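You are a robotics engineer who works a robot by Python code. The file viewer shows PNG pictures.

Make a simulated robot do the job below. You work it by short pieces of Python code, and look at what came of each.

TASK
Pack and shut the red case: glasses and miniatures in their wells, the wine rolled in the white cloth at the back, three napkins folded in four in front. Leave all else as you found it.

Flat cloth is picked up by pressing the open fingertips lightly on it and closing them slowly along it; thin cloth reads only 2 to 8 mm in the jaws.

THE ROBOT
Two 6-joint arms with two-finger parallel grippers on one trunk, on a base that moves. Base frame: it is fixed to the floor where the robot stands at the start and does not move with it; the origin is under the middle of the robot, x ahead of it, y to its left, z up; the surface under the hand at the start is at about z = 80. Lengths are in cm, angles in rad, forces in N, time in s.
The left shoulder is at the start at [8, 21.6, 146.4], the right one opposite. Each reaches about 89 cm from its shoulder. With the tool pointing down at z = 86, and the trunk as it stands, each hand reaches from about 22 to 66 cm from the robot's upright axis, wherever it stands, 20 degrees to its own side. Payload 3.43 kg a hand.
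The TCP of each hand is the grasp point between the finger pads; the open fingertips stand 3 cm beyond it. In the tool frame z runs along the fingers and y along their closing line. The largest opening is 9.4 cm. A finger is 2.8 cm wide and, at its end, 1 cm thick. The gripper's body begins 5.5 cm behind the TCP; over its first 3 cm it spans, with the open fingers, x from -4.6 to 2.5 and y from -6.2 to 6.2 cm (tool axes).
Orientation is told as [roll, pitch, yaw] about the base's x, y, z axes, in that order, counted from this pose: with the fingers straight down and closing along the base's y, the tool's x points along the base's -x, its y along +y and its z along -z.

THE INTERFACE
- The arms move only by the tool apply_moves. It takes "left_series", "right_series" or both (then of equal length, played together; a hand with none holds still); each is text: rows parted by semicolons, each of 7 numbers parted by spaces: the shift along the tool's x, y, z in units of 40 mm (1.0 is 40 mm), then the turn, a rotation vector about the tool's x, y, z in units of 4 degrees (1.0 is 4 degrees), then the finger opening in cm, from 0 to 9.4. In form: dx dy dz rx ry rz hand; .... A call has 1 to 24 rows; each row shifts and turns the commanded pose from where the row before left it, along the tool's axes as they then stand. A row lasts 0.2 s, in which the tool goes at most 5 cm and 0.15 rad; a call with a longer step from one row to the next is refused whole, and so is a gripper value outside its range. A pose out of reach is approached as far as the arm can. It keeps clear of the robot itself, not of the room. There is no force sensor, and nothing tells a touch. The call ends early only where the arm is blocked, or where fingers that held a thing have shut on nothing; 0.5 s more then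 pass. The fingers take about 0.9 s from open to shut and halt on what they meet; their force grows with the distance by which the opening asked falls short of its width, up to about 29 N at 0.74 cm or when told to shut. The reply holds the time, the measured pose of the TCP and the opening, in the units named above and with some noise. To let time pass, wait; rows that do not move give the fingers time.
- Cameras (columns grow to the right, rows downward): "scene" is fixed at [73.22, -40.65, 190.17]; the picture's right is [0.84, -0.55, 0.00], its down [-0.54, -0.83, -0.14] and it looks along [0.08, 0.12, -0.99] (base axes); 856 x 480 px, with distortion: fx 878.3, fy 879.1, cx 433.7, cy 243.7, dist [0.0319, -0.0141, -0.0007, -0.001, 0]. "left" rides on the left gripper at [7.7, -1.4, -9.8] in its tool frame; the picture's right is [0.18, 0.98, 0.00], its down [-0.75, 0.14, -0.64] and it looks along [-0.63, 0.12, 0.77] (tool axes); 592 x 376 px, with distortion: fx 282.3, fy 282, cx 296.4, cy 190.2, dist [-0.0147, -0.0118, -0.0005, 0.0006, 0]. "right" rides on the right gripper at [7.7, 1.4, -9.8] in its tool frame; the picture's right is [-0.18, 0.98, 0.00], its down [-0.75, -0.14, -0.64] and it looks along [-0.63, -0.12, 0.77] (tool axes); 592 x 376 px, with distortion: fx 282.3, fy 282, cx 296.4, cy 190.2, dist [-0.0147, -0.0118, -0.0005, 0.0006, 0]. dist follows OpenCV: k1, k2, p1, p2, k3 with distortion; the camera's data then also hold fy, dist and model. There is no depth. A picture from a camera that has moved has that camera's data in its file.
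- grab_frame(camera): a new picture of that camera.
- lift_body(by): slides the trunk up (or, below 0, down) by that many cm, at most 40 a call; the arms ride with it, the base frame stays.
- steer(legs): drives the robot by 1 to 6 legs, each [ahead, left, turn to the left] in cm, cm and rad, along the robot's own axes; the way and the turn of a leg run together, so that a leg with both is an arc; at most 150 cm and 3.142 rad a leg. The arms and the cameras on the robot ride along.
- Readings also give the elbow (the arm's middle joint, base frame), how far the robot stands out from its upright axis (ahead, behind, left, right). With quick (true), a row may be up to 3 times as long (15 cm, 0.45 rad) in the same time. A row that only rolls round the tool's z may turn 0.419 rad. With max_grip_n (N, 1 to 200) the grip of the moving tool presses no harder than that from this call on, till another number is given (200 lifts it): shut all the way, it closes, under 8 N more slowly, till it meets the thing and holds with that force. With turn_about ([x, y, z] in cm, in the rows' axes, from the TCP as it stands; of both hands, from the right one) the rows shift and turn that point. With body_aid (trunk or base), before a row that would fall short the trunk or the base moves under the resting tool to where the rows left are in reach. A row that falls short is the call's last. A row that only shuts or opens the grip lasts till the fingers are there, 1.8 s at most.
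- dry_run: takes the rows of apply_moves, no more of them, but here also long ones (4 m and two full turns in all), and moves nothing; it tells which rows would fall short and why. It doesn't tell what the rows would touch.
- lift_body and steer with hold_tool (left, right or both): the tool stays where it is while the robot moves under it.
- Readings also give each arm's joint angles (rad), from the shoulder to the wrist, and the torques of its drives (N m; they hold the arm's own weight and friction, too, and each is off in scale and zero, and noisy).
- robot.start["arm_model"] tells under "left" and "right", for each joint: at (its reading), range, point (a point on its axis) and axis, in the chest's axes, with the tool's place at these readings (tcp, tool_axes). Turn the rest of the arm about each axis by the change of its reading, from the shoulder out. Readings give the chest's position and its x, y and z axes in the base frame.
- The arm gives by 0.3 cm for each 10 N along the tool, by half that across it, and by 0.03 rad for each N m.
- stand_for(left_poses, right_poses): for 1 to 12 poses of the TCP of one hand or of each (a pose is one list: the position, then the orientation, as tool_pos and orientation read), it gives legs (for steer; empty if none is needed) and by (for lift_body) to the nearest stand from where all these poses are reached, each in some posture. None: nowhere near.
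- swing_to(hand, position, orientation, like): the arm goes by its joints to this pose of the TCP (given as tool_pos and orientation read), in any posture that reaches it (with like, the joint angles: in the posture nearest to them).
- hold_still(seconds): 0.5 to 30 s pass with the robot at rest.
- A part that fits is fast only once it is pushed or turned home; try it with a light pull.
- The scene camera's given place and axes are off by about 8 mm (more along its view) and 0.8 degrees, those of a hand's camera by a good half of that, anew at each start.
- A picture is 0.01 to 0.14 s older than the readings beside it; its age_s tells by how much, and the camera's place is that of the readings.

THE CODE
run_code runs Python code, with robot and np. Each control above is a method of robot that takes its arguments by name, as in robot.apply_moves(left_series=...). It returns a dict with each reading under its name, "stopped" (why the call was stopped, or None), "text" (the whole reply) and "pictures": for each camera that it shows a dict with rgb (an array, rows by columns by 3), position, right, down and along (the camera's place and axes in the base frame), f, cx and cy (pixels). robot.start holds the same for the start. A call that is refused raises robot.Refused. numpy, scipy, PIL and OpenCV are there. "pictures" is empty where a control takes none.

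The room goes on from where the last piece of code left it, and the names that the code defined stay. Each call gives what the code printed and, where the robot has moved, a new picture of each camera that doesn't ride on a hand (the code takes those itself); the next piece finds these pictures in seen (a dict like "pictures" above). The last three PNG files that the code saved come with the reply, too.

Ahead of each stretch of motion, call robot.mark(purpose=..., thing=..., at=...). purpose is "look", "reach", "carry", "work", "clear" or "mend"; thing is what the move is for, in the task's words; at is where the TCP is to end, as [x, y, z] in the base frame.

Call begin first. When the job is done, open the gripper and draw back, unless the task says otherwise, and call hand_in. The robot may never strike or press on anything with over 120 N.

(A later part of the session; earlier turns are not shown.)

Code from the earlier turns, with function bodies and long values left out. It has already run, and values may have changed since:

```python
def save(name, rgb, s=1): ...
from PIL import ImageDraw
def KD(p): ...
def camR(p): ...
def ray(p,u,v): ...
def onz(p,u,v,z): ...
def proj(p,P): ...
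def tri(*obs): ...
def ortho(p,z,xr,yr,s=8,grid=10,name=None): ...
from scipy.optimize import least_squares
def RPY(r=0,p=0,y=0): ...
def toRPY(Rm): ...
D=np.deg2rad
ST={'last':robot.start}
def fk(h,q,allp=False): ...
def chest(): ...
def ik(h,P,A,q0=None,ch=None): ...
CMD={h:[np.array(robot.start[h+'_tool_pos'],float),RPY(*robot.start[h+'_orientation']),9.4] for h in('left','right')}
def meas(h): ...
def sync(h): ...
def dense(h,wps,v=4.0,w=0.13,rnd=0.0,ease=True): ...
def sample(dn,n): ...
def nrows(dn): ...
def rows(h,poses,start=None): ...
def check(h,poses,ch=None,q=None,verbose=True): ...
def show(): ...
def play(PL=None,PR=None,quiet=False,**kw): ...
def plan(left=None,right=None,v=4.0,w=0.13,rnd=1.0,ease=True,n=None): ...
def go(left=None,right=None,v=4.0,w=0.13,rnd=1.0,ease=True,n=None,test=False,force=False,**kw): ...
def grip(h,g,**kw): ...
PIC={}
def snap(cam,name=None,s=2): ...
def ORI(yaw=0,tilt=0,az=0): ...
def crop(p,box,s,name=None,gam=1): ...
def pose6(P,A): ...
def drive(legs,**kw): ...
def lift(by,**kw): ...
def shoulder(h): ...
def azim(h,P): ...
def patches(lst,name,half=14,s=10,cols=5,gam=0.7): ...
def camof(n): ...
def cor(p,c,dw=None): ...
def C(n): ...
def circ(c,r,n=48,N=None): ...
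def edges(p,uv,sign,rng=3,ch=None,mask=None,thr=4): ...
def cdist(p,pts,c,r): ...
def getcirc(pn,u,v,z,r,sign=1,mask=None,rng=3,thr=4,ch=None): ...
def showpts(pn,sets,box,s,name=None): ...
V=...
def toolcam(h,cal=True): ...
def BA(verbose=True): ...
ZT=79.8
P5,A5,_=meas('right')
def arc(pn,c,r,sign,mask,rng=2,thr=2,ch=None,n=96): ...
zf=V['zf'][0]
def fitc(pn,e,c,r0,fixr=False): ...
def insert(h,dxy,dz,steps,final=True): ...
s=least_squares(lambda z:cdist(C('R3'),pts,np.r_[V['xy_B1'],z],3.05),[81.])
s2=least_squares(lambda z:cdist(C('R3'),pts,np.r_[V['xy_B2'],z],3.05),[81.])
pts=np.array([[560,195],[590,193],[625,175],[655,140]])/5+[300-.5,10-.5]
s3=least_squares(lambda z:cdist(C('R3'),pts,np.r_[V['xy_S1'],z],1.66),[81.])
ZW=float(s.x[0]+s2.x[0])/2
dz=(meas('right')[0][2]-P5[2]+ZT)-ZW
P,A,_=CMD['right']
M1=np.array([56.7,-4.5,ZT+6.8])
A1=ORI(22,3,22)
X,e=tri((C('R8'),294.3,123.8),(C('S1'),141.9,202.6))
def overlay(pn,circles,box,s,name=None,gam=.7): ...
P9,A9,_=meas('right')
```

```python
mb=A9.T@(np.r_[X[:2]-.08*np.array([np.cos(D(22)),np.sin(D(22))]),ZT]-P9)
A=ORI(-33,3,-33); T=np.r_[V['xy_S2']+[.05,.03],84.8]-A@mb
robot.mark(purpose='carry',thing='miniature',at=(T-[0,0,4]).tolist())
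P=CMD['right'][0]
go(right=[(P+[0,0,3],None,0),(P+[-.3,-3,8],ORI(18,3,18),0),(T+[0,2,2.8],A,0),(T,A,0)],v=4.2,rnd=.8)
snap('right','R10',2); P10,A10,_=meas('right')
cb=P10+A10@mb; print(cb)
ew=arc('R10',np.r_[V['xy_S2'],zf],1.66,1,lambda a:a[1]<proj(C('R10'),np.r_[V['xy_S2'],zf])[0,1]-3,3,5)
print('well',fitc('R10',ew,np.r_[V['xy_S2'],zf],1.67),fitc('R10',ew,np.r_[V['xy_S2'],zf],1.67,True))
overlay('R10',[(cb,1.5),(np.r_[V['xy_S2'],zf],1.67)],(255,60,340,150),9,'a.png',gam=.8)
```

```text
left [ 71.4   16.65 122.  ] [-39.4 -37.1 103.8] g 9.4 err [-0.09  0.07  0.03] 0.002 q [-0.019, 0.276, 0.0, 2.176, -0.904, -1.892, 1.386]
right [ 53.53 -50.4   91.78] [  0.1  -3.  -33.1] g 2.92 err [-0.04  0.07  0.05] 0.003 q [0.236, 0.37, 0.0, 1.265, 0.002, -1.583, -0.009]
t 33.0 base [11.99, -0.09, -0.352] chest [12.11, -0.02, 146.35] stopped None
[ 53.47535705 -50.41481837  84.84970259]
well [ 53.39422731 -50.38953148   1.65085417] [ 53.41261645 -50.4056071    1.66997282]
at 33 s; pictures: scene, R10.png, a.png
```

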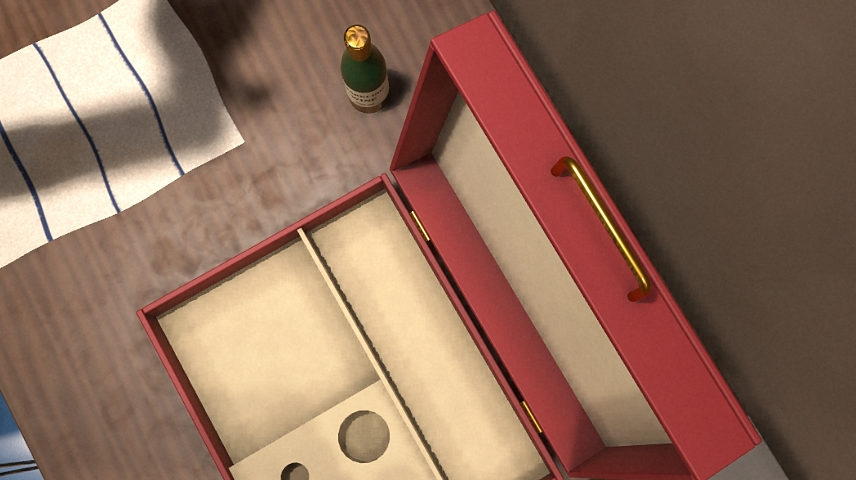

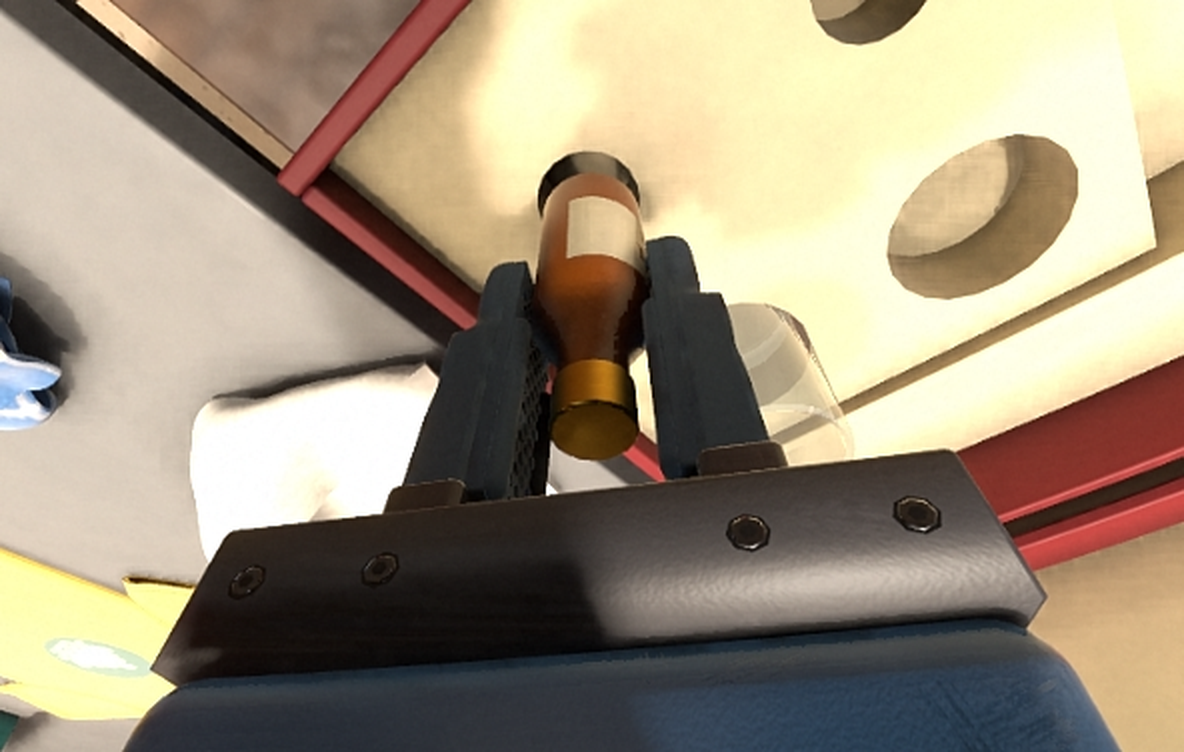

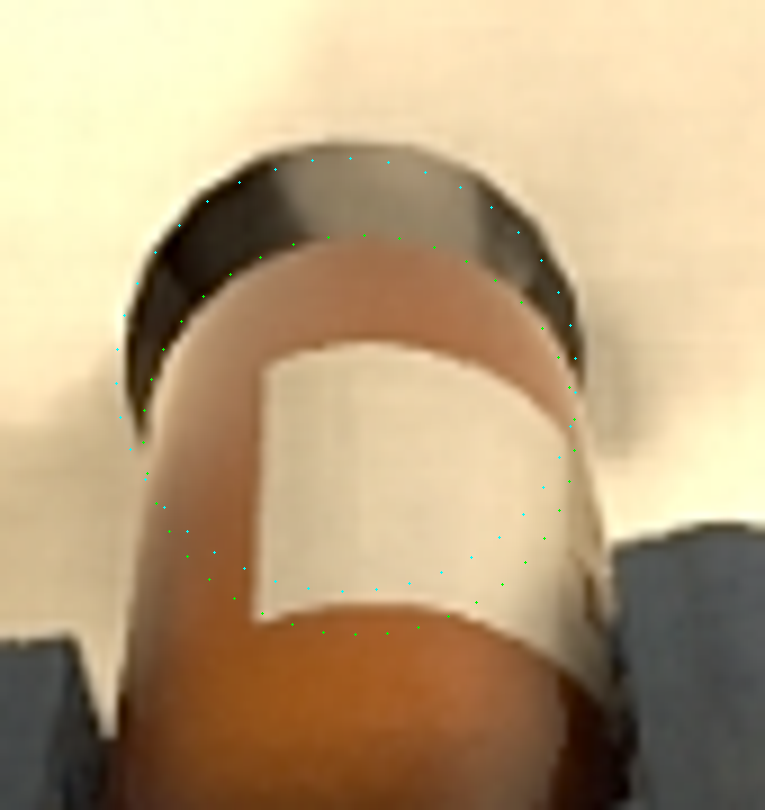

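```python
t0=ST['last']['right_joint torques']
insert('right',[-0.08,-0.02],0,[0.4,0.8,1.2,1.6])
t1=ST['last']['right_joint torques']; print(t0,t1)
e=meas('right')[0]-CMD['right'][0]
if e[2]<0.2 and t0[1]-t1[1]<5:
    dz=(meas('right')[0]+meas('right')[1]@mb)[2]-80.85; print(dz)
    insert('right',[0,0],0,list(np.linspace(0,dz,5)[1:])); print(ST['last']['right_joint torques'])
snap('right','R11',1)
```

```text
left [ 71.41  16.64 122.  ] [-39.4 -37.1 103.8] g 9.4 err [-0.08  0.06  0.03] 0.002 q [-0.019, 0.276, 0.0, 2.176, -0.904, -1.892, 1.386]
right [ 53.47 -50.44  90.14] [  0.1  -3.  -33. ] g 2.92 err [-0.02  0.05  0.01] 0.002 q [0.237, 0.374, 0.0, 1.21, 0.002, -1.531, -0.01]
t 34.1 base [11.99, -0.09, -0.352] chest [12.12, -0.03, 146.35] stopped None
[-1.17, 17.84, -0.66, 7.74, 0.05, 0.08, 0.1] [-0.98, 18.23, -0.58, 7.52, 0.21, -0.02, 0.06]
2.3597025894552957
left [ 71.4   16.65 122.  ] [-39.4 -37.1 103.8] g 9.4 err [-0.09  0.07  0.03] 0.002 q [-0.019, 0.276, 0.0, 2.176, -0.904, -1.892, 1.386]
right [ 53.45 -50.42  87.85] [  0.1  -3.  -33. ] g 2.92 err [-0.04  0.07  0.08] 0.002 q [0.236, 0.384, 0.0, 1.121, 0.002, -1.452, -0.01]
t 35.2 base [11.99, -0.09, -0.352] chest [12.11, -0.02, 146.35] stopped None
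[-1.0, 17.49, -0.5, 7.46, 0.18, 0.0, 0.05]
at 35 s; pictures: scene, R11.png
```

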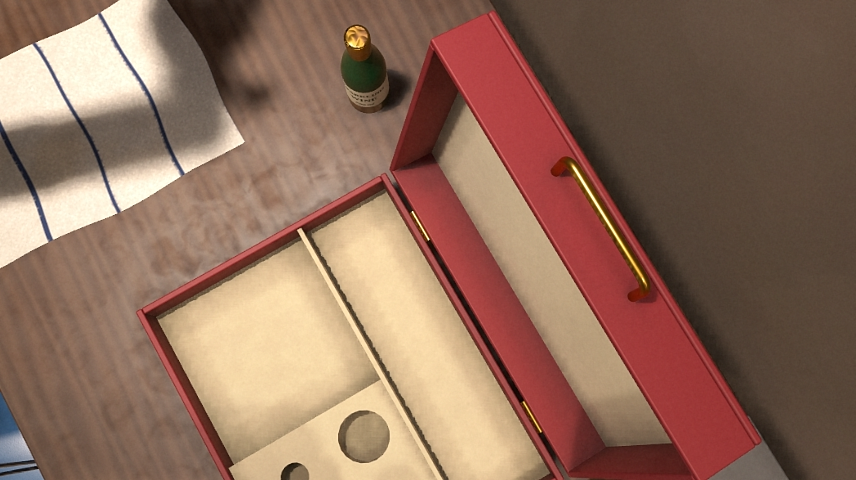

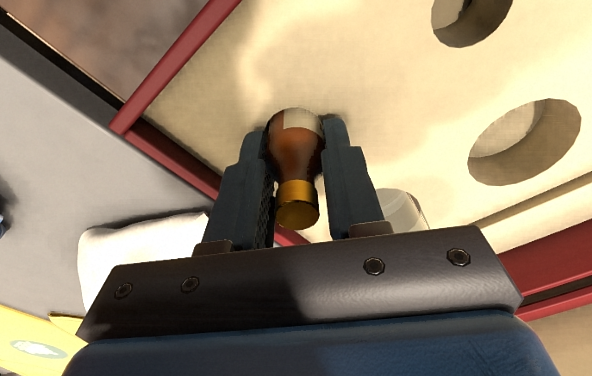

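```python
HG=V['zg'][0]-ZT
g2=onz(C('L1'),237.7,54,V['zg'][0]); m2=onz(C('L1'),243,109.7,ZT+8.7); print(g2,onz(C('L1'),263,48,ZT),m2)
wine,e=tri((C('S1'),357,37),(C('L0'),273,226)); print(wine,e)
print(azim('left',g2),azim('left',m2),azim('left',V['xy_B1']),azim('left',V['xy_S1']),azim('left',wine))
P,A,_=CMD['right']
robot.mark(purpose='clear',thing='miniature',at=[40,-64,118])
grip('right',4.6,quiet=True)
G2=np.r_[g2[:2],87.2]; A2=ORI(2,25,2)
rw=[(P+[-.2,.1,7.5],A,4.6),(P+[-5,-5,16],ORI(-42,18,-42),6),((42,-66,118),ORI(-55,36,-55),7)]
lw=[(G2-A2[:,2]*10+[0,0,14.5],A2,8.0)]
go(left=lw,right=rw,test=True)
robot.mark(purpose='reach',thing='glass',at=G2.tolist())
go(left=lw,right=rw,quiet=True)
lift(-14)
snap('left','L3',2)
```

```text
[90.79766341 18.69304639 88.04971873] [91.43114765 18.61281092 79.8       ] [89.20197213 28.66192217 88.5       ]
[87.10135682 -5.14705885 98.22094536] [0.05, 0.05]
(1.070833531965726, 63.809962497630245) (10.172586845292553, 63.19656310708103) (-58.433818639013445, 69.19142642773832) (-65.17243796276551, 64.36358600424617) (-20.647216679144258, 64.22791787461252)
left 13 rows; end q [ 0.37  0.53  0.    1.56 -0.01 -1.65  0.02] max dq [0.04 0.05 0.   0.1  0.09 0.05 0.12]
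right 13 rows; end q [ 0.62  0.36  0.    2.04  0.   -1.77 -0.  ] max dq [0.04 0.04 0.   0.14 0.   0.1  0.02]
left [86.48 18.62 96.92] [ -0.3 -25.3   2.2] g 7.9 err [0. 0. 0.] 0.0 q [0.368, 0.524, 0.0, 1.569, -0.003, -1.651, 0.017]
right [ 42.02 -65.89 104.1 ] [  0.1 -36.  -55.1] g 7.0 err [0. 0. 0.] 0.0 q [0.613, 0.358, 0.0, 2.047, 0.003, -1.777, -0.002]
t 41.6 base [11.99, -0.09, -0.352] chest [12.07, 0.0, 132.34] stopped None
at 42 s; pictures: scene, L3.png
```

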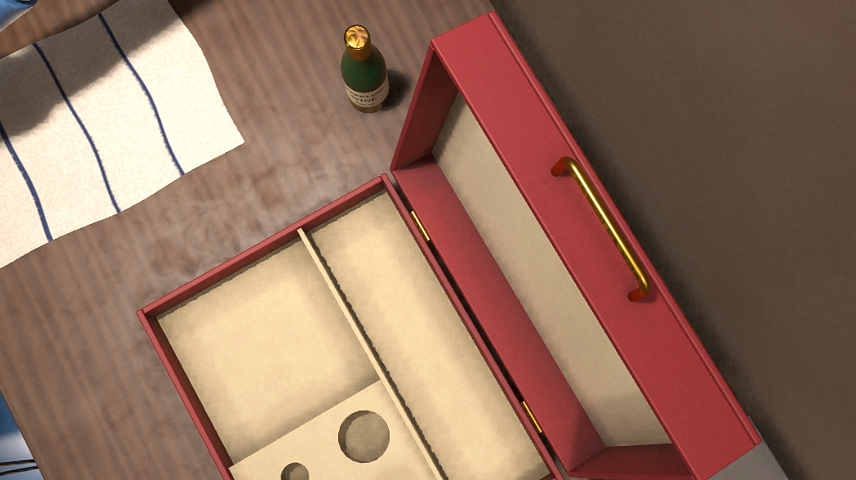

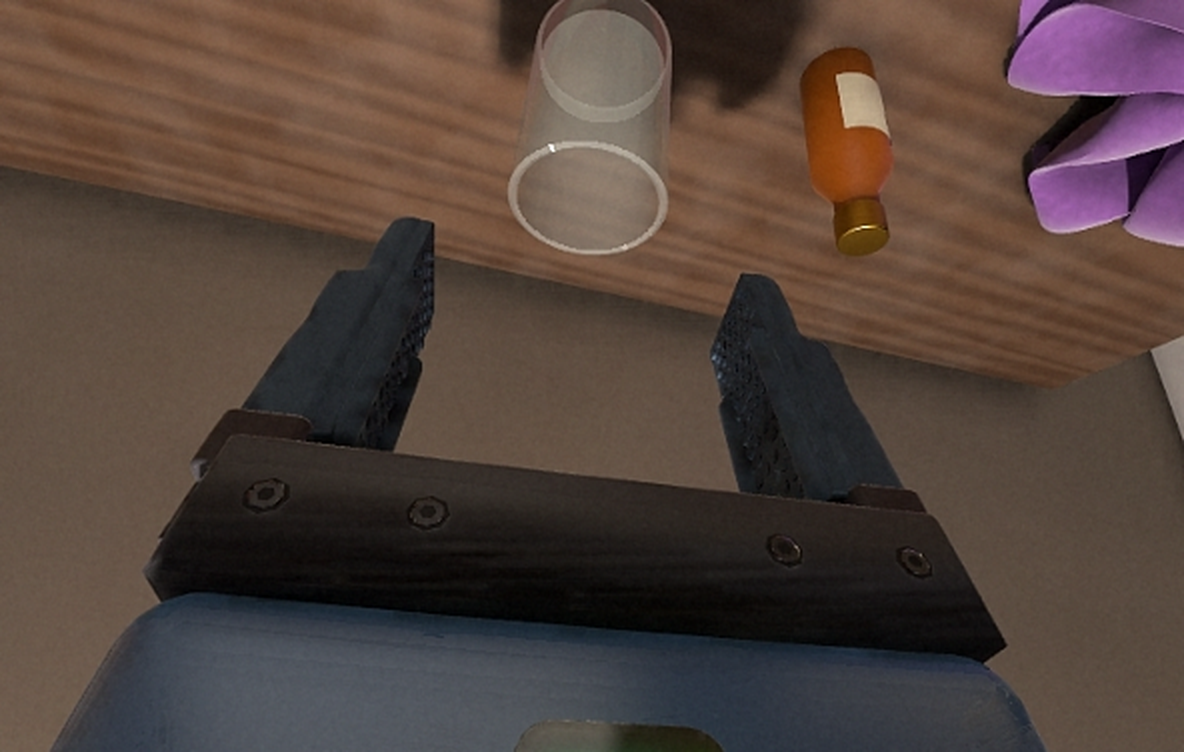

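```python
zg=V['zg'][0]
e=getcirc('L3',293.7,98.5,zg,2.95,-1,None,2.5,2); c=fitc('L3',e,np.r_[g2[:2],zg],2.95); print(c)
Xm,er=tri((C('L3'),431,118.7),(C('L1'),243,109.7)); print('m2',Xm,er, onz(C('L3'),431,118.7,ZT+8.7))
A2=ORI(1,22,1); G2=np.r_[c[0]-.6,c[1],87.3]
go(left=[(G2-A2[:,2]*5.5+[.3,0,.5],A2,8.0),(G2,A2,7.6)],v=3,rnd=.6,quiet=True)
grip('left',0,max_grip_n=15)
snap('left','L4',2); P4,A4,_=meas('left')
et=arc('L4',np.r_[c[:2],zg],2.97,-1,None,5,2); ct=fitc('L4',et,np.r_[c[:2],zg],2.97); print(ct)
eb=arc('L4',np.r_[c[:2],ZT],2.92,-1,lambda a:a[1]<proj(C('L4'),np.r_[c[:2],ZT])[0,1]-18,3,1.5); cb=fitc('L4',eb,np.r_[c[:2],ZT],2.92,True); print(cb)
showpts('L4',[et,eb],(200,0,400,250),4,'a.png')
```

```text
L3 [90.97 18.8   2.9 ] 48 0.09
[90.97229903 18.79773004  2.9044402 ]
m2 [89.05014377 28.54974425 88.70713109] [0.02, 0.02] [89.29056343 28.72422896 88.5       ]
left [90.34 18.84 87.19] [  0.2 -21.8   0.7] g 6.08 err [-0.03  0.04 -0.11] 0.007 q [0.372, 0.609, 0.0, 1.124, -0.002, -1.354, -0.007]
right [ 42.04 -65.88 104.04] [  0.1 -36.  -55.1] g 7.0 err [ 0.02  0.01 -0.06] 0.0 q [0.614, 0.356, 0.0, 2.047, 0.003, -1.775, -0.002]
t 44.6 base [11.99, -0.09, -0.352] chest [12.11, 0.0, 132.34] stopped None
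[91.13899745 18.82599255  2.95883508]
[90.98034992 18.78695218  2.9199892 ]
at 45 s; pictures: scene, L4.png, a.png
```

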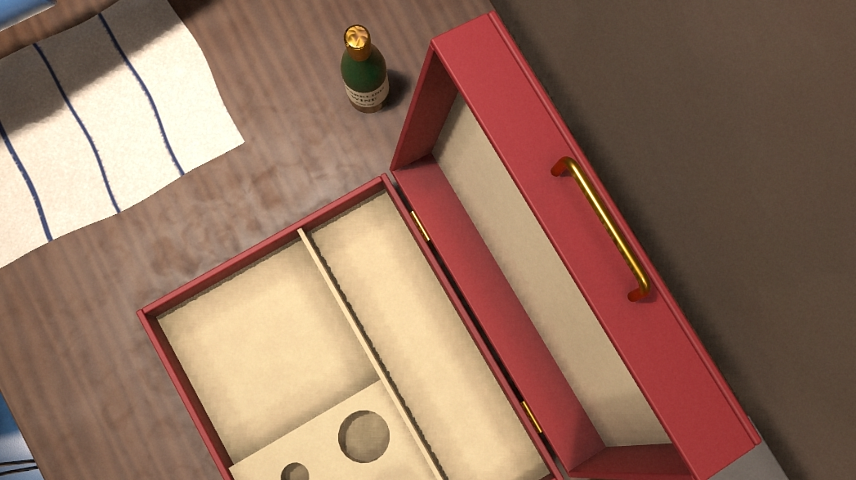

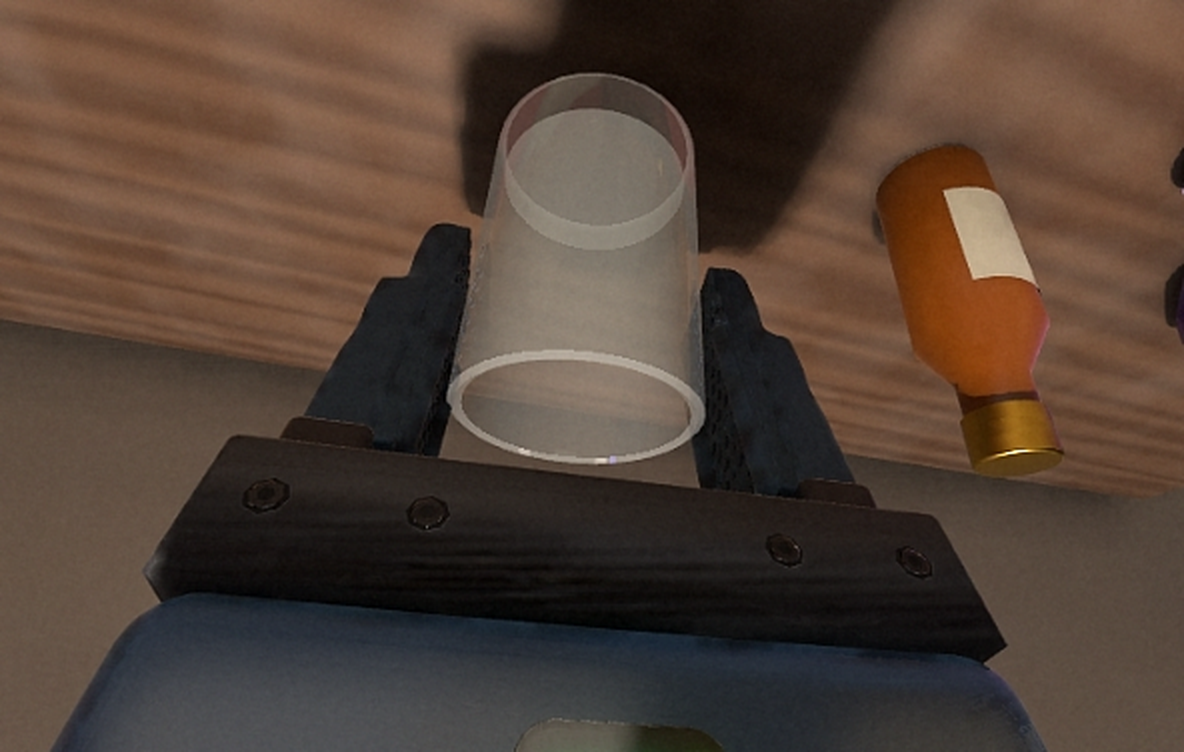

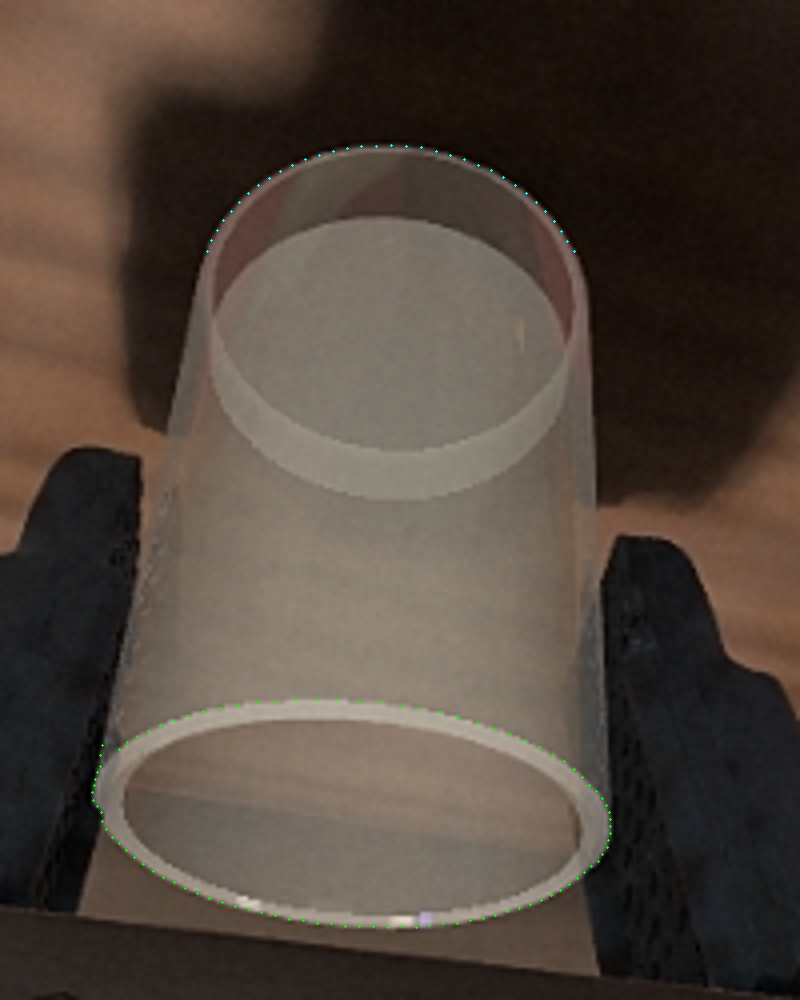

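```python
def polar(h,az,r,z): s=shoulder(h); return np.array([s[0]+r*np.cos(D(az)),s[1]+r*np.sin(D(az)),z])
gb=A4.T@(np.r_[cb[:2],ZT]-P4); gt=A4.T@(np.r_[ct[:2],zg]-P4)
A=ORI(-58,22,-58); B1=np.r_[63.25,-41.4,zf]; T=B1+[0,0,1.1]-A@gb
P=CMD['left'][0]
lw=[(P+[-.3,0,3],None,0),(polar('left',-3,57,94.5),ORI(-3,22,-3),0),(polar('left',-18,52,95),ORI(-18,22,-18),0),(polar('left',-36,53,95),ORI(-36,22,-36),0),(polar('left',-52,63,95),ORI(-52,22,-52),0),(T+[0,0,2],A,0),(T,A,0)]
robot.mark(purpose='carry',thing='glass',at=(T-[0,0,4.1]).tolist())
go(left=lw,v=4.4,rnd=.8)
snap('left','L5',2); PIC['S5']=snap('scene'); P5,A5,_=meas('left'); cb=P5+A5@gb; ctp=P5+A5@gt; print(cb,ctp)
ew=arc('L5',B1,3.06,1,lambda a:a[1]<proj(C('L5'),B1)[0,1]-10,4,5)
print('well',fitc('L5',ew,B1,3.06),fitc('L5',ew,B1,3.06,True))
I=overlay('L5',[(cb,2.92),(B1,3.06),(ctp,2.96)],(215,10,375,245),4,gam=1)
J=overlay('S5',[(cb,2.92),(B1,3.06),(ctp,2.96)],(310,386,410,480),10,gam=1)
save('a.png',np.hstack([np.array(I),np.array(J)]))
```

```text
left [ 62.93 -40.79  92.16] [  0.2 -21.8 -58.1] g 6.08 err [-0.04 -0.   -0.15] 0.005 q [-0.67, 0.813, 0.0, 0.908, -0.007, -1.339, 0.007]
right [ 42.01 -65.91 104.06] [  0.1 -36.  -55.1] g 7.0 err [-0.01 -0.02 -0.04] 0.0 q [0.614, 0.356, 0.0, 2.047, 0.005, -1.777, -0.002]
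t 48.8 base [11.99, -0.08, -0.352] chest [12.11, -0.01, 132.34] stopped None
[ 63.21044899 -41.36887193  84.77005969] [ 63.33251763 -41.48031545  93.01974041]
well [ 63.05401766 -41.63113659   3.00087162] [ 63.11695019 -41.66094078   3.05999725]
at 49 s; pictures: scene, L5.png, a.png
```

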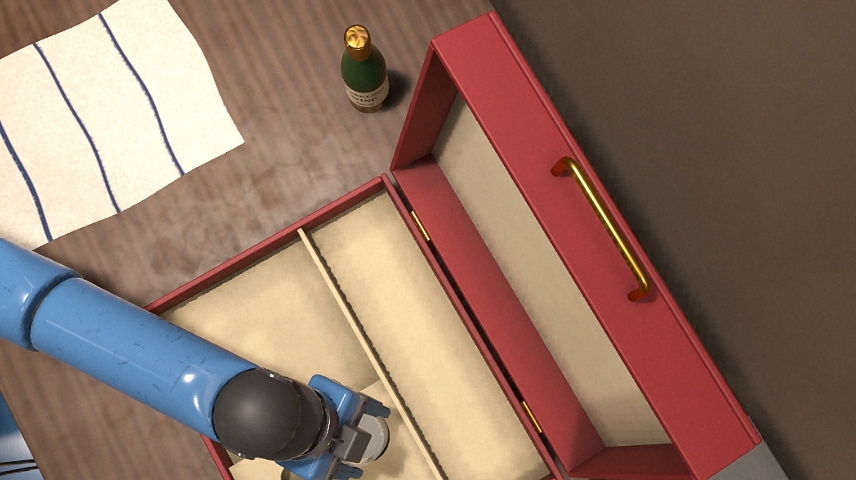

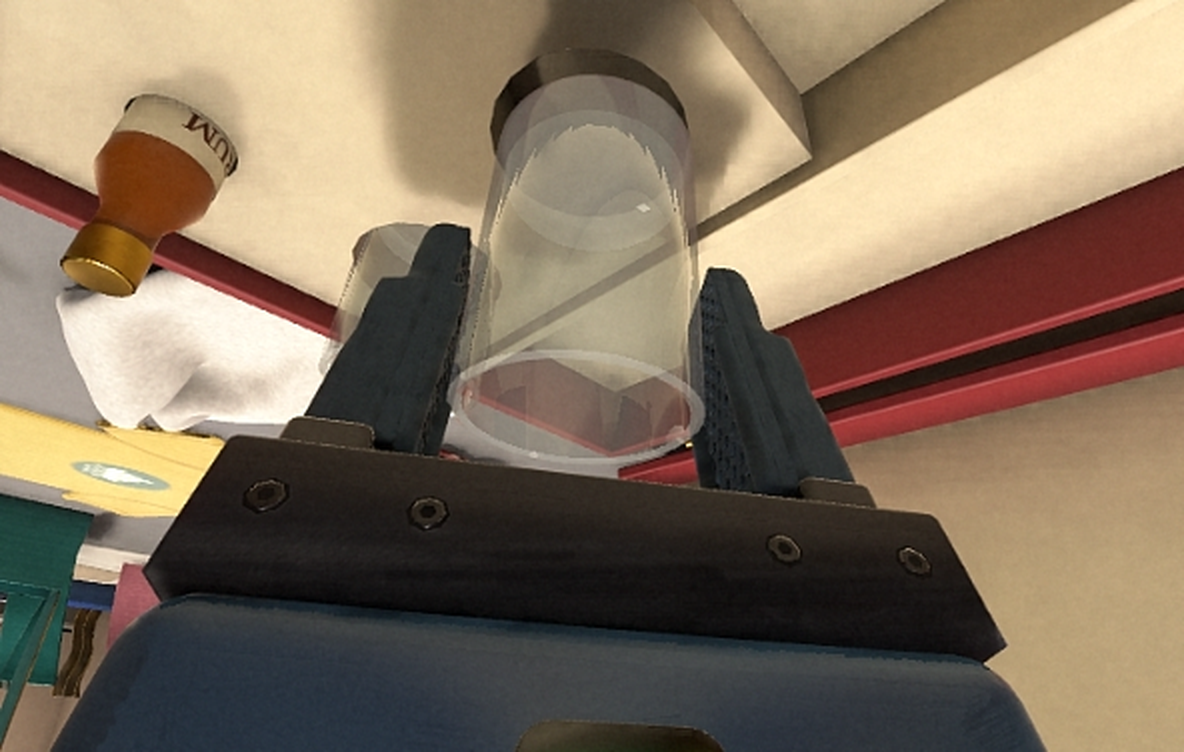

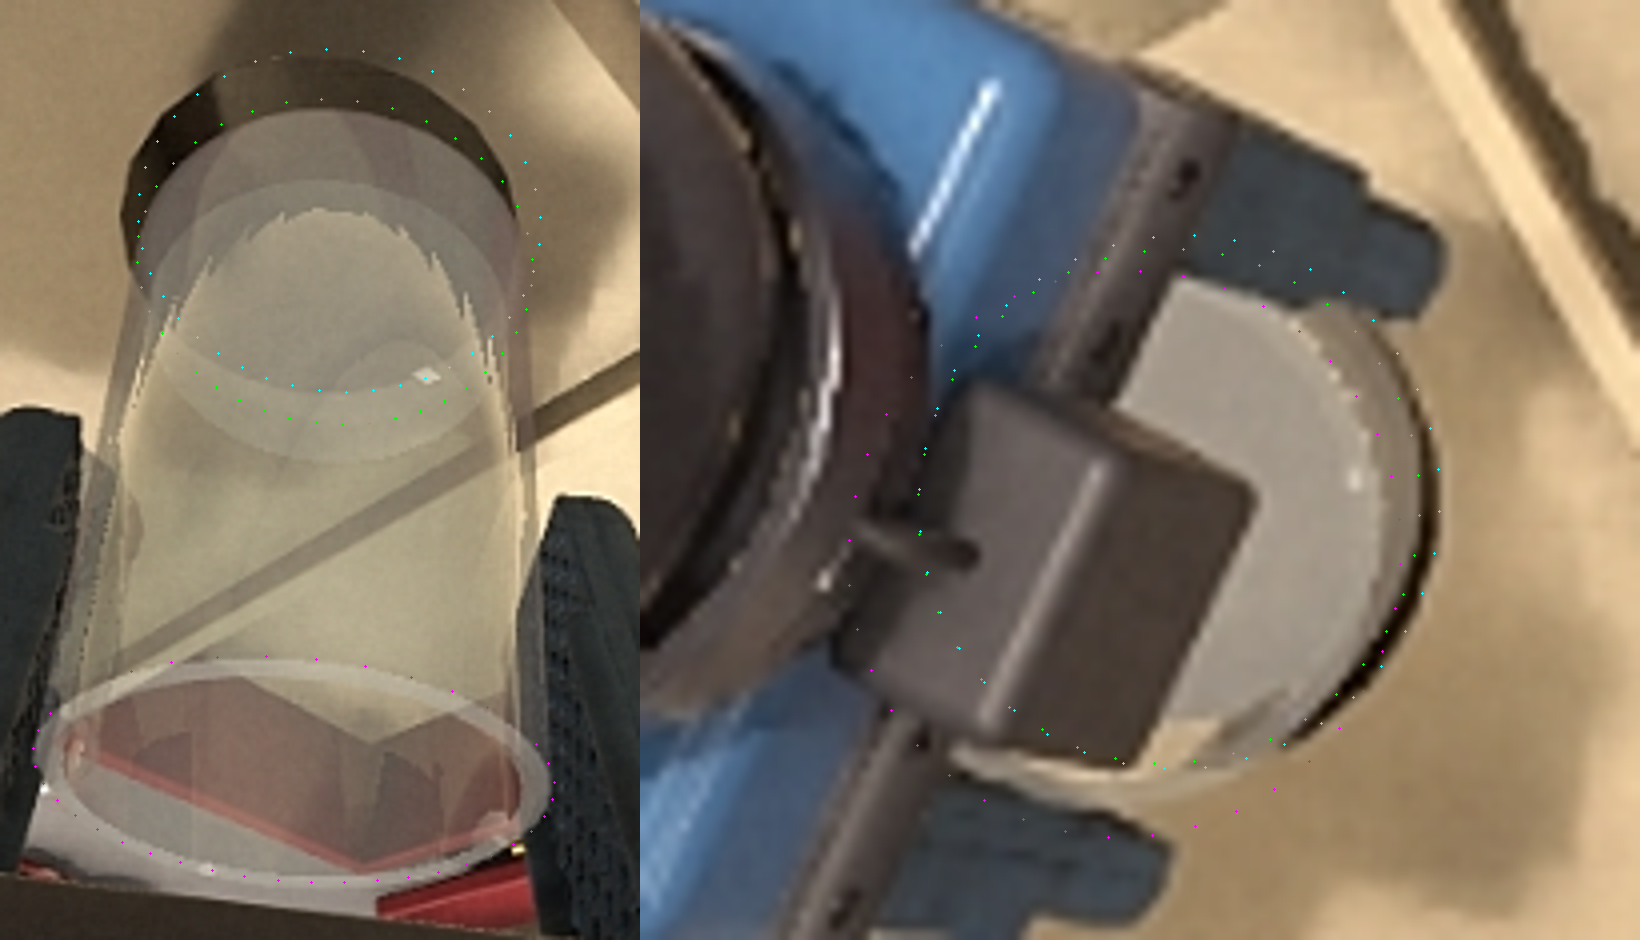

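```python
eb=arc('L5',cb+[.06,-.1,0],2.92,-1,lambda a:a[1]<proj(C('L5'),cb)[0,1]-18,2.2,2); c5=fitc('L5',eb,cb,2.92,True); print(len(eb),c5)
w5=fitc('L5',ew,B1,3.05,True); d=w5[:2]-c5[:2]; print(w5,d)
assert np.linalg.norm(d)<.5
t0=ST['last']['left_joint torques']
insert('left',d,0,[0.2,0.6,1.05,1.5])
t1=ST['last']['left_joint torques']; print(t0,t1)
snap('left','L6',1); crop(PIC['L6'],(215,10,375,245),3,'L6.png')
```

```text
33 [ 63.28443942 -41.49565942   2.91999207]
[ 63.10641393 -41.65575324   3.04999757] [-0.17802549 -0.16009381]
left [ 62.72 -40.94  90.64] [  0.2 -21.7 -58.1] g 6.08 err [-0.07  0.01 -0.17] 0.006 q [-0.674, 0.815, 0.0, 0.859, -0.009, -1.293, 0.012]
right [ 42.   -65.94 104.05] [  0.1 -35.9 -55.1] g 7.0 err [-0.02 -0.05 -0.05] 0.001 q [0.614, 0.356, 0.0, 2.047, 0.005, -1.777, -0.002]
t 49.9 base [11.99, -0.09, -0.352] chest [12.11, -0.03, 132.34] stopped None
[2.84, 24.16, 1.14, 6.61, 0.38, 0.65, 0.23] [2.42, 24.54, 0.68, 7.62, 0.33, 0.67, 0.36]
at 50 s; pictures: scene, L6.png
```

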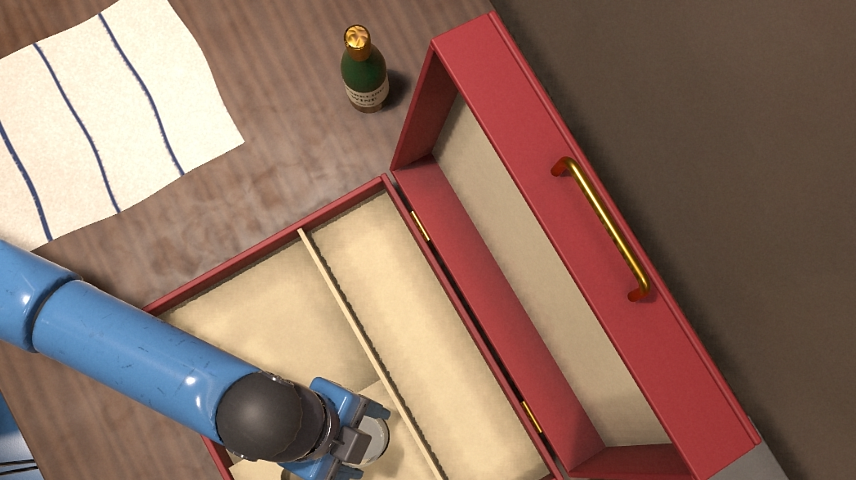

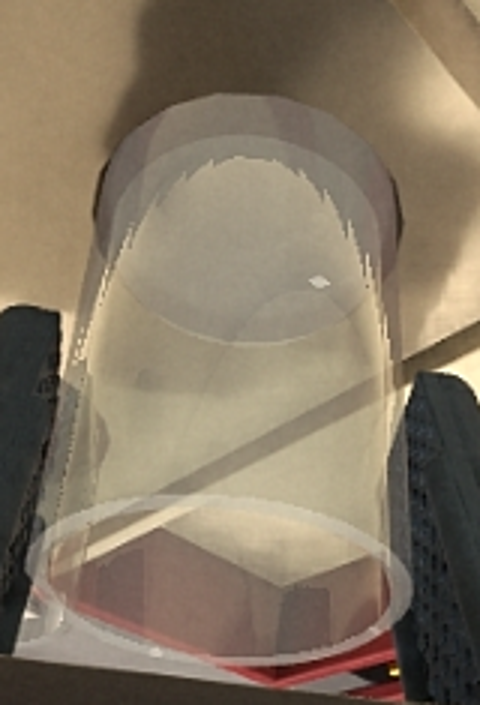

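```python
dz=(meas('left')[0]+meas('left')[1]@gb)[2]-80.85; print(dz)
insert('left',[0,0],0,list(np.linspace(0,dz,5)[1:])); print(ST['last']['left_joint torques'])
P,A,_=CMD['left']
robot.mark(purpose='clear',thing='glass',at=(P+[0,0,7]).tolist())
grip('left',7.6,quiet=True)
A3=ORI(10,14,10); M2=np.array([89.1-.3,28.55,ZT+7.0])
robot.mark(purpose='reach',thing='miniature',at=M2.tolist())
lw=[(P+[-1.2,1.9,6.8],A,7.6),(polar('left',-38,54,95.5),ORI(-38,22,-38),7),(polar('left',-15,53,95.5),ORI(-15,20,-15),6),(M2-A3[:,2]*7.5,A3,5.2)]
go(left=lw,v=4.6,rnd=.8)
snap('left','L7',2)
```

```text
2.399423744415401
left [ 62.7  -40.96  88.21] [  0.2 -21.8 -58.1] g 6.08 err [-0.09 -0.01 -0.2 ] 0.004 q [-0.674, 0.82, 0.0, 0.771, -0.009, -1.211, 0.014]
right [ 42.   -65.94 104.05] [  0.1 -35.9 -55.1] g 7.0 err [-0.02 -0.05 -0.05] 0.001 q [0.614, 0.356, 0.0, 2.047, 0.005, -1.777, -0.002]
t 51.1 base [11.99, -0.09, -0.352] chest [12.11, -0.04, 132.34] stopped None
[2.81, 24.01, 1.01, 6.99, 0.4, 0.52, 0.22]
left [87.1  28.26 94.16] [  0.2 -13.7   9.8] g 5.08 err [0.09 0.03 0.08] 0.007 q [0.527, 0.663, 0.0, 1.278, -0.002, -1.702, -0.005]
right [ 41.99 -65.9  104.08] [  0.1 -36.  -55.1] g 7.0 err [-0.03 -0.01 -0.02] 0.0 q [0.614, 0.356, 0.0, 2.047, 0.005, -1.777, -0.002]
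t 56.5 base [11.99, -0.09, -0.352] chest [12.09, 0.01, 132.34] stopped None
at 56 s; pictures: scene, L7.png
```

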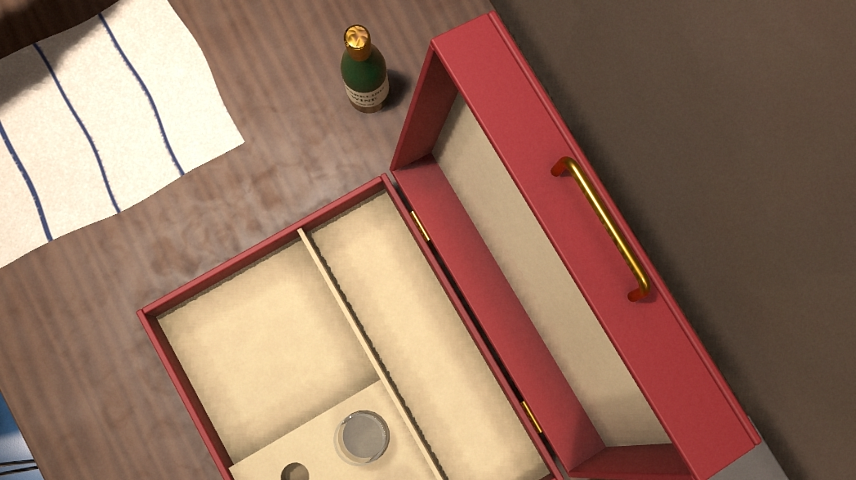

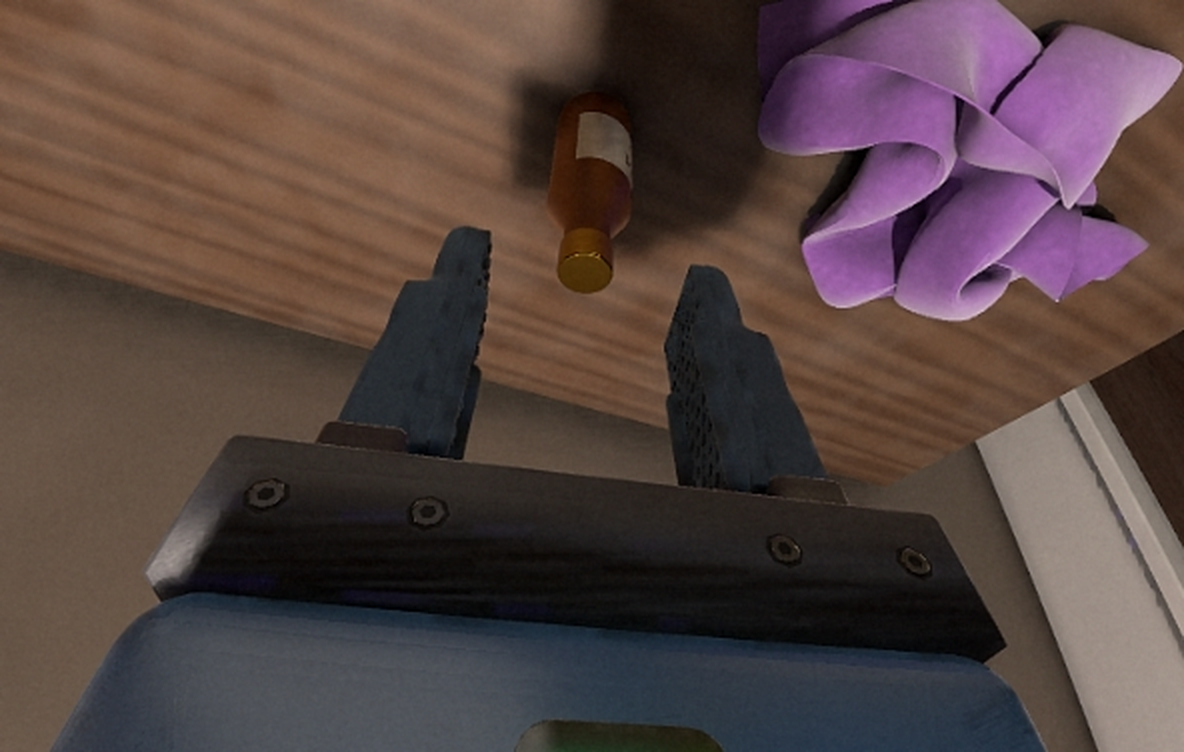

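```python
Xm,er=tri((C('L7'),292.3,135.3),(C('L3'),431,118.7),(C('L1'),243,109.7)); print(Xm,er)
assert np.linalg.norm(Xm[:2]-[89.1,28.55])<.5
M2=np.r_[Xm[0]-.3,Xm[1]-.05,ZT+7.0]
go(left=[(M2-A3[:,2]*3.5,A3,5.0),(M2,A3,4.6)],v=3,rnd=.5,quiet=True)
grip('left',0,max_grip_n=15,quiet=True)
snap('left','L8',1); P8,A8,g=meas('left'); print(P8,g)
c0=np.r_[Xm[:2],ZT]
I=overlay('L8',[(c0,1.5),(Xm,.9)],(245,40,345,245),4)
mb=A8.T@(c0-P8); mt=A8.T@(Xm-P8)
A=ORI(-65,14,-65); S1w=np.r_[54.02-.14,-40.85-.2,zf]; T=S1w+[0,0,1.1]-A@mb
P=CMD['left'][0]
lw=[(P+[-.3,0,3],None,0),(polar('left',5,58,93),ORI(5,15,5),0),(polar('left',-16,53,94),ORI(-16,18,-16),0),(polar('left',-38,54,94.5),ORI(-38,18,-38),0),(polar('left',-60,60,94.5),ORI(-60,15,-60),0),(T+[0,0,1.7],A,0),(T,A,0)]
robot.mark(purpose='carry',thing='miniature',at=(T-[0,0,4.1]).tolist())
go(left=lw,v=4.4,rnd=.8)
snap('left','L9',2); P9,A9,_=meas('left'); cb=P9+A9@mb; print(cb)
ew=arc('L9',S1w,1.66,1,lambda a:a[1]<proj(C('L9'),S1w)[0,1]-5,4,5)
print('well',fitc('L9',ew,S1w,1.66),fitc('L9',ew,S1w,1.66,True))
J=overlay('L9',[(cb,1.5),(S1w,1.66)],(255,45,340,127),10,gam=.8)
save('a.png',np.hstack([np.array(I),np.array(J)]))
```

```text
[89.3788604  28.79415273 88.36930232] [0.03, 0.04, 0.06]
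[89.08 28.8  86.84] 2.92
left [ 53.74 -40.75  91.79] [ -0.1 -13.7 -64.9] g 2.92 err [-0.08 -0.   -0.17] 0.006 q [-0.791, 0.75, 0.0, 1.04, 0.0, -1.552, 0.007]
right [ 42.01 -65.89 104.08] [  0.1 -36.  -55. ] g 7.0 err [-0.01  0.   -0.02] 0.002 q [0.614, 0.356, 0.0, 2.047, 0.005, -1.777, -0.002]
t 63.9 base [11.99, -0.09, -0.352] chest [12.12, 0.02, 132.34] stopped None
[ 53.77617413 -41.02596889  84.74915599]
well [ 53.83269731 -41.00684994   1.64828714] [ 53.84243902 -41.02055246   1.65999048]
at 64 s; pictures: scene, L8.png, L9.png, a.png
```

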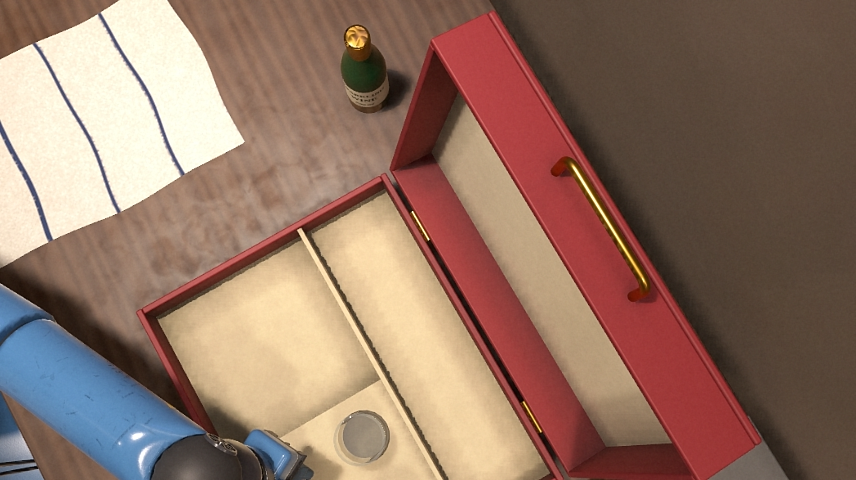

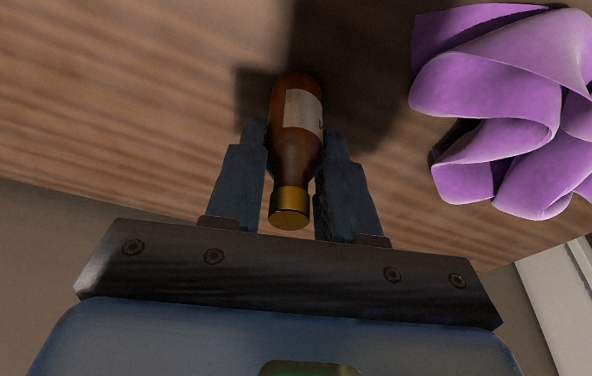

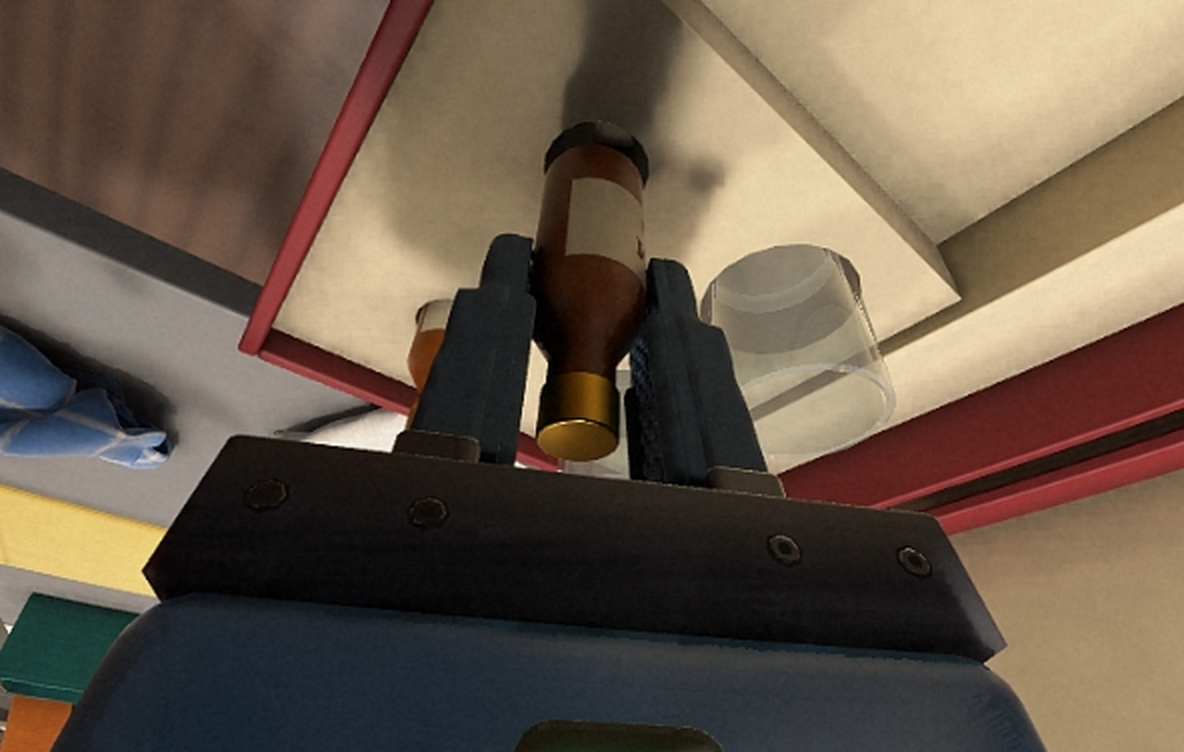

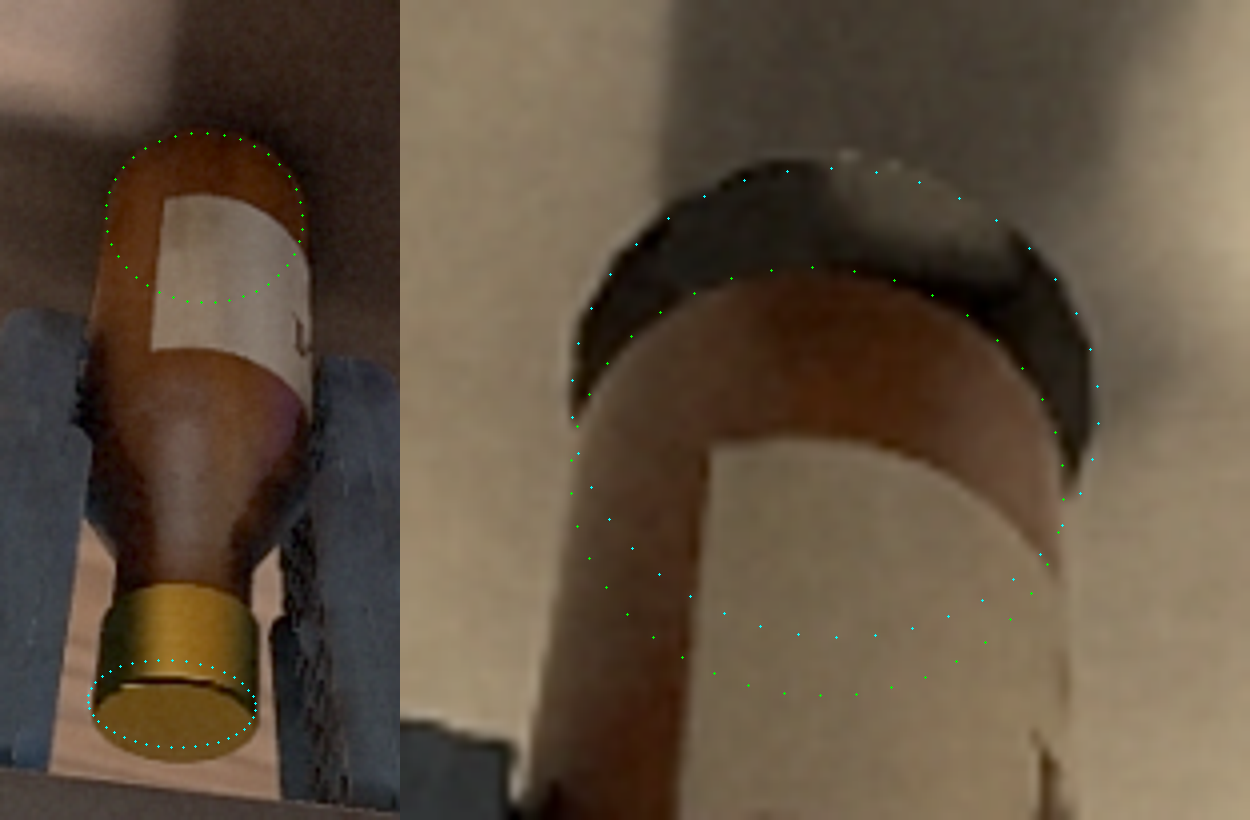

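```python
t0=ST['last']['left_joint torques']
insert('left',[0.04,0.0],0,[0.4,0.8,1.15,1.5])
t1=ST['last']['left_joint torques']; print(t0,t1)
e=meas('left')[0]-CMD['left'][0]
if e[2]<0.05 and t0[1]-t1[1]<4:
    dz=(meas('left')[0]+meas('left')[1]@mb)[2]-80.85; print(dz)
    insert('left',[0,0],0,list(np.linspace(0,dz,5)[1:])); print(ST['last']['left_joint torques'])
snap('left','L10',1)
wc=wine[:2]
prof=[(0,2.6),(2,2.6),(6,2.6),(10,2.6),(14,1.3),(18.4,1.4)]
I=overlay('S1',[(np.r_[wc,ZT+h],r) for h,r in prof],(325,15,405,120),7)
J=overlay('L0',[(np.r_[wc,ZT+h],r) for h,r in prof],(240,135,315,240),7)
save('a.png',np.hstack([np.array(I),np.array(J)]))
ortho(C('S1'),ZT+.2,(25,95),(-25,35),13,5,'b.png')
```

```text
left [ 53.84 -40.76  90.34] [ -0.1 -13.7 -64.9] g 2.92 err [-0.02 -0.01 -0.12] 0.006 q [-0.787, 0.749, 0.0, 1.002, 0.0, -1.51, 0.007]
right [ 41.99 -65.94 104.06] [  0.1 -36.  -55.1] g 7.0 err [-0.03 -0.05 -0.04] 0.0 q [0.614, 0.356, 0.0, 2.047, 0.005, -1.777, -0.002]
t 64.9 base [11.99, -0.09, -0.352] chest [12.09, -0.04, 132.34] stopped None
[2.46, 23.56, 0.51, 6.94, 0.52, 0.5, 0.39] [2.38, 22.97, 1.44, 6.66, 0.47, 0.43, 0.31]
2.449155992914939
left [ 53.79 -40.78  87.87] [ -0.1 -13.7 -64.9] g 2.92 err [-0.07 -0.03 -0.15] 0.006 q [-0.789, 0.745, 0.0, 0.929, 0.0, -1.435, 0.007]
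right [ 41.99 -65.93 104.06] [  0.1 -36.  -55.1] g 7.0 err [-0.03 -0.04 -0.04] 0.0 q [0.614, 0.356, 0.0, 2.047, 0.005, -1.777, -0.002]
t 66.0 base [11.99, -0.09, -0.352] chest [12.09, -0.03, 132.34] stopped None
[3.09, 23.16, 0.72, 6.52, 0.43, 0.41, 0.34]
at 66 s; pictures: scene, L10.png, a.png, b.png
```

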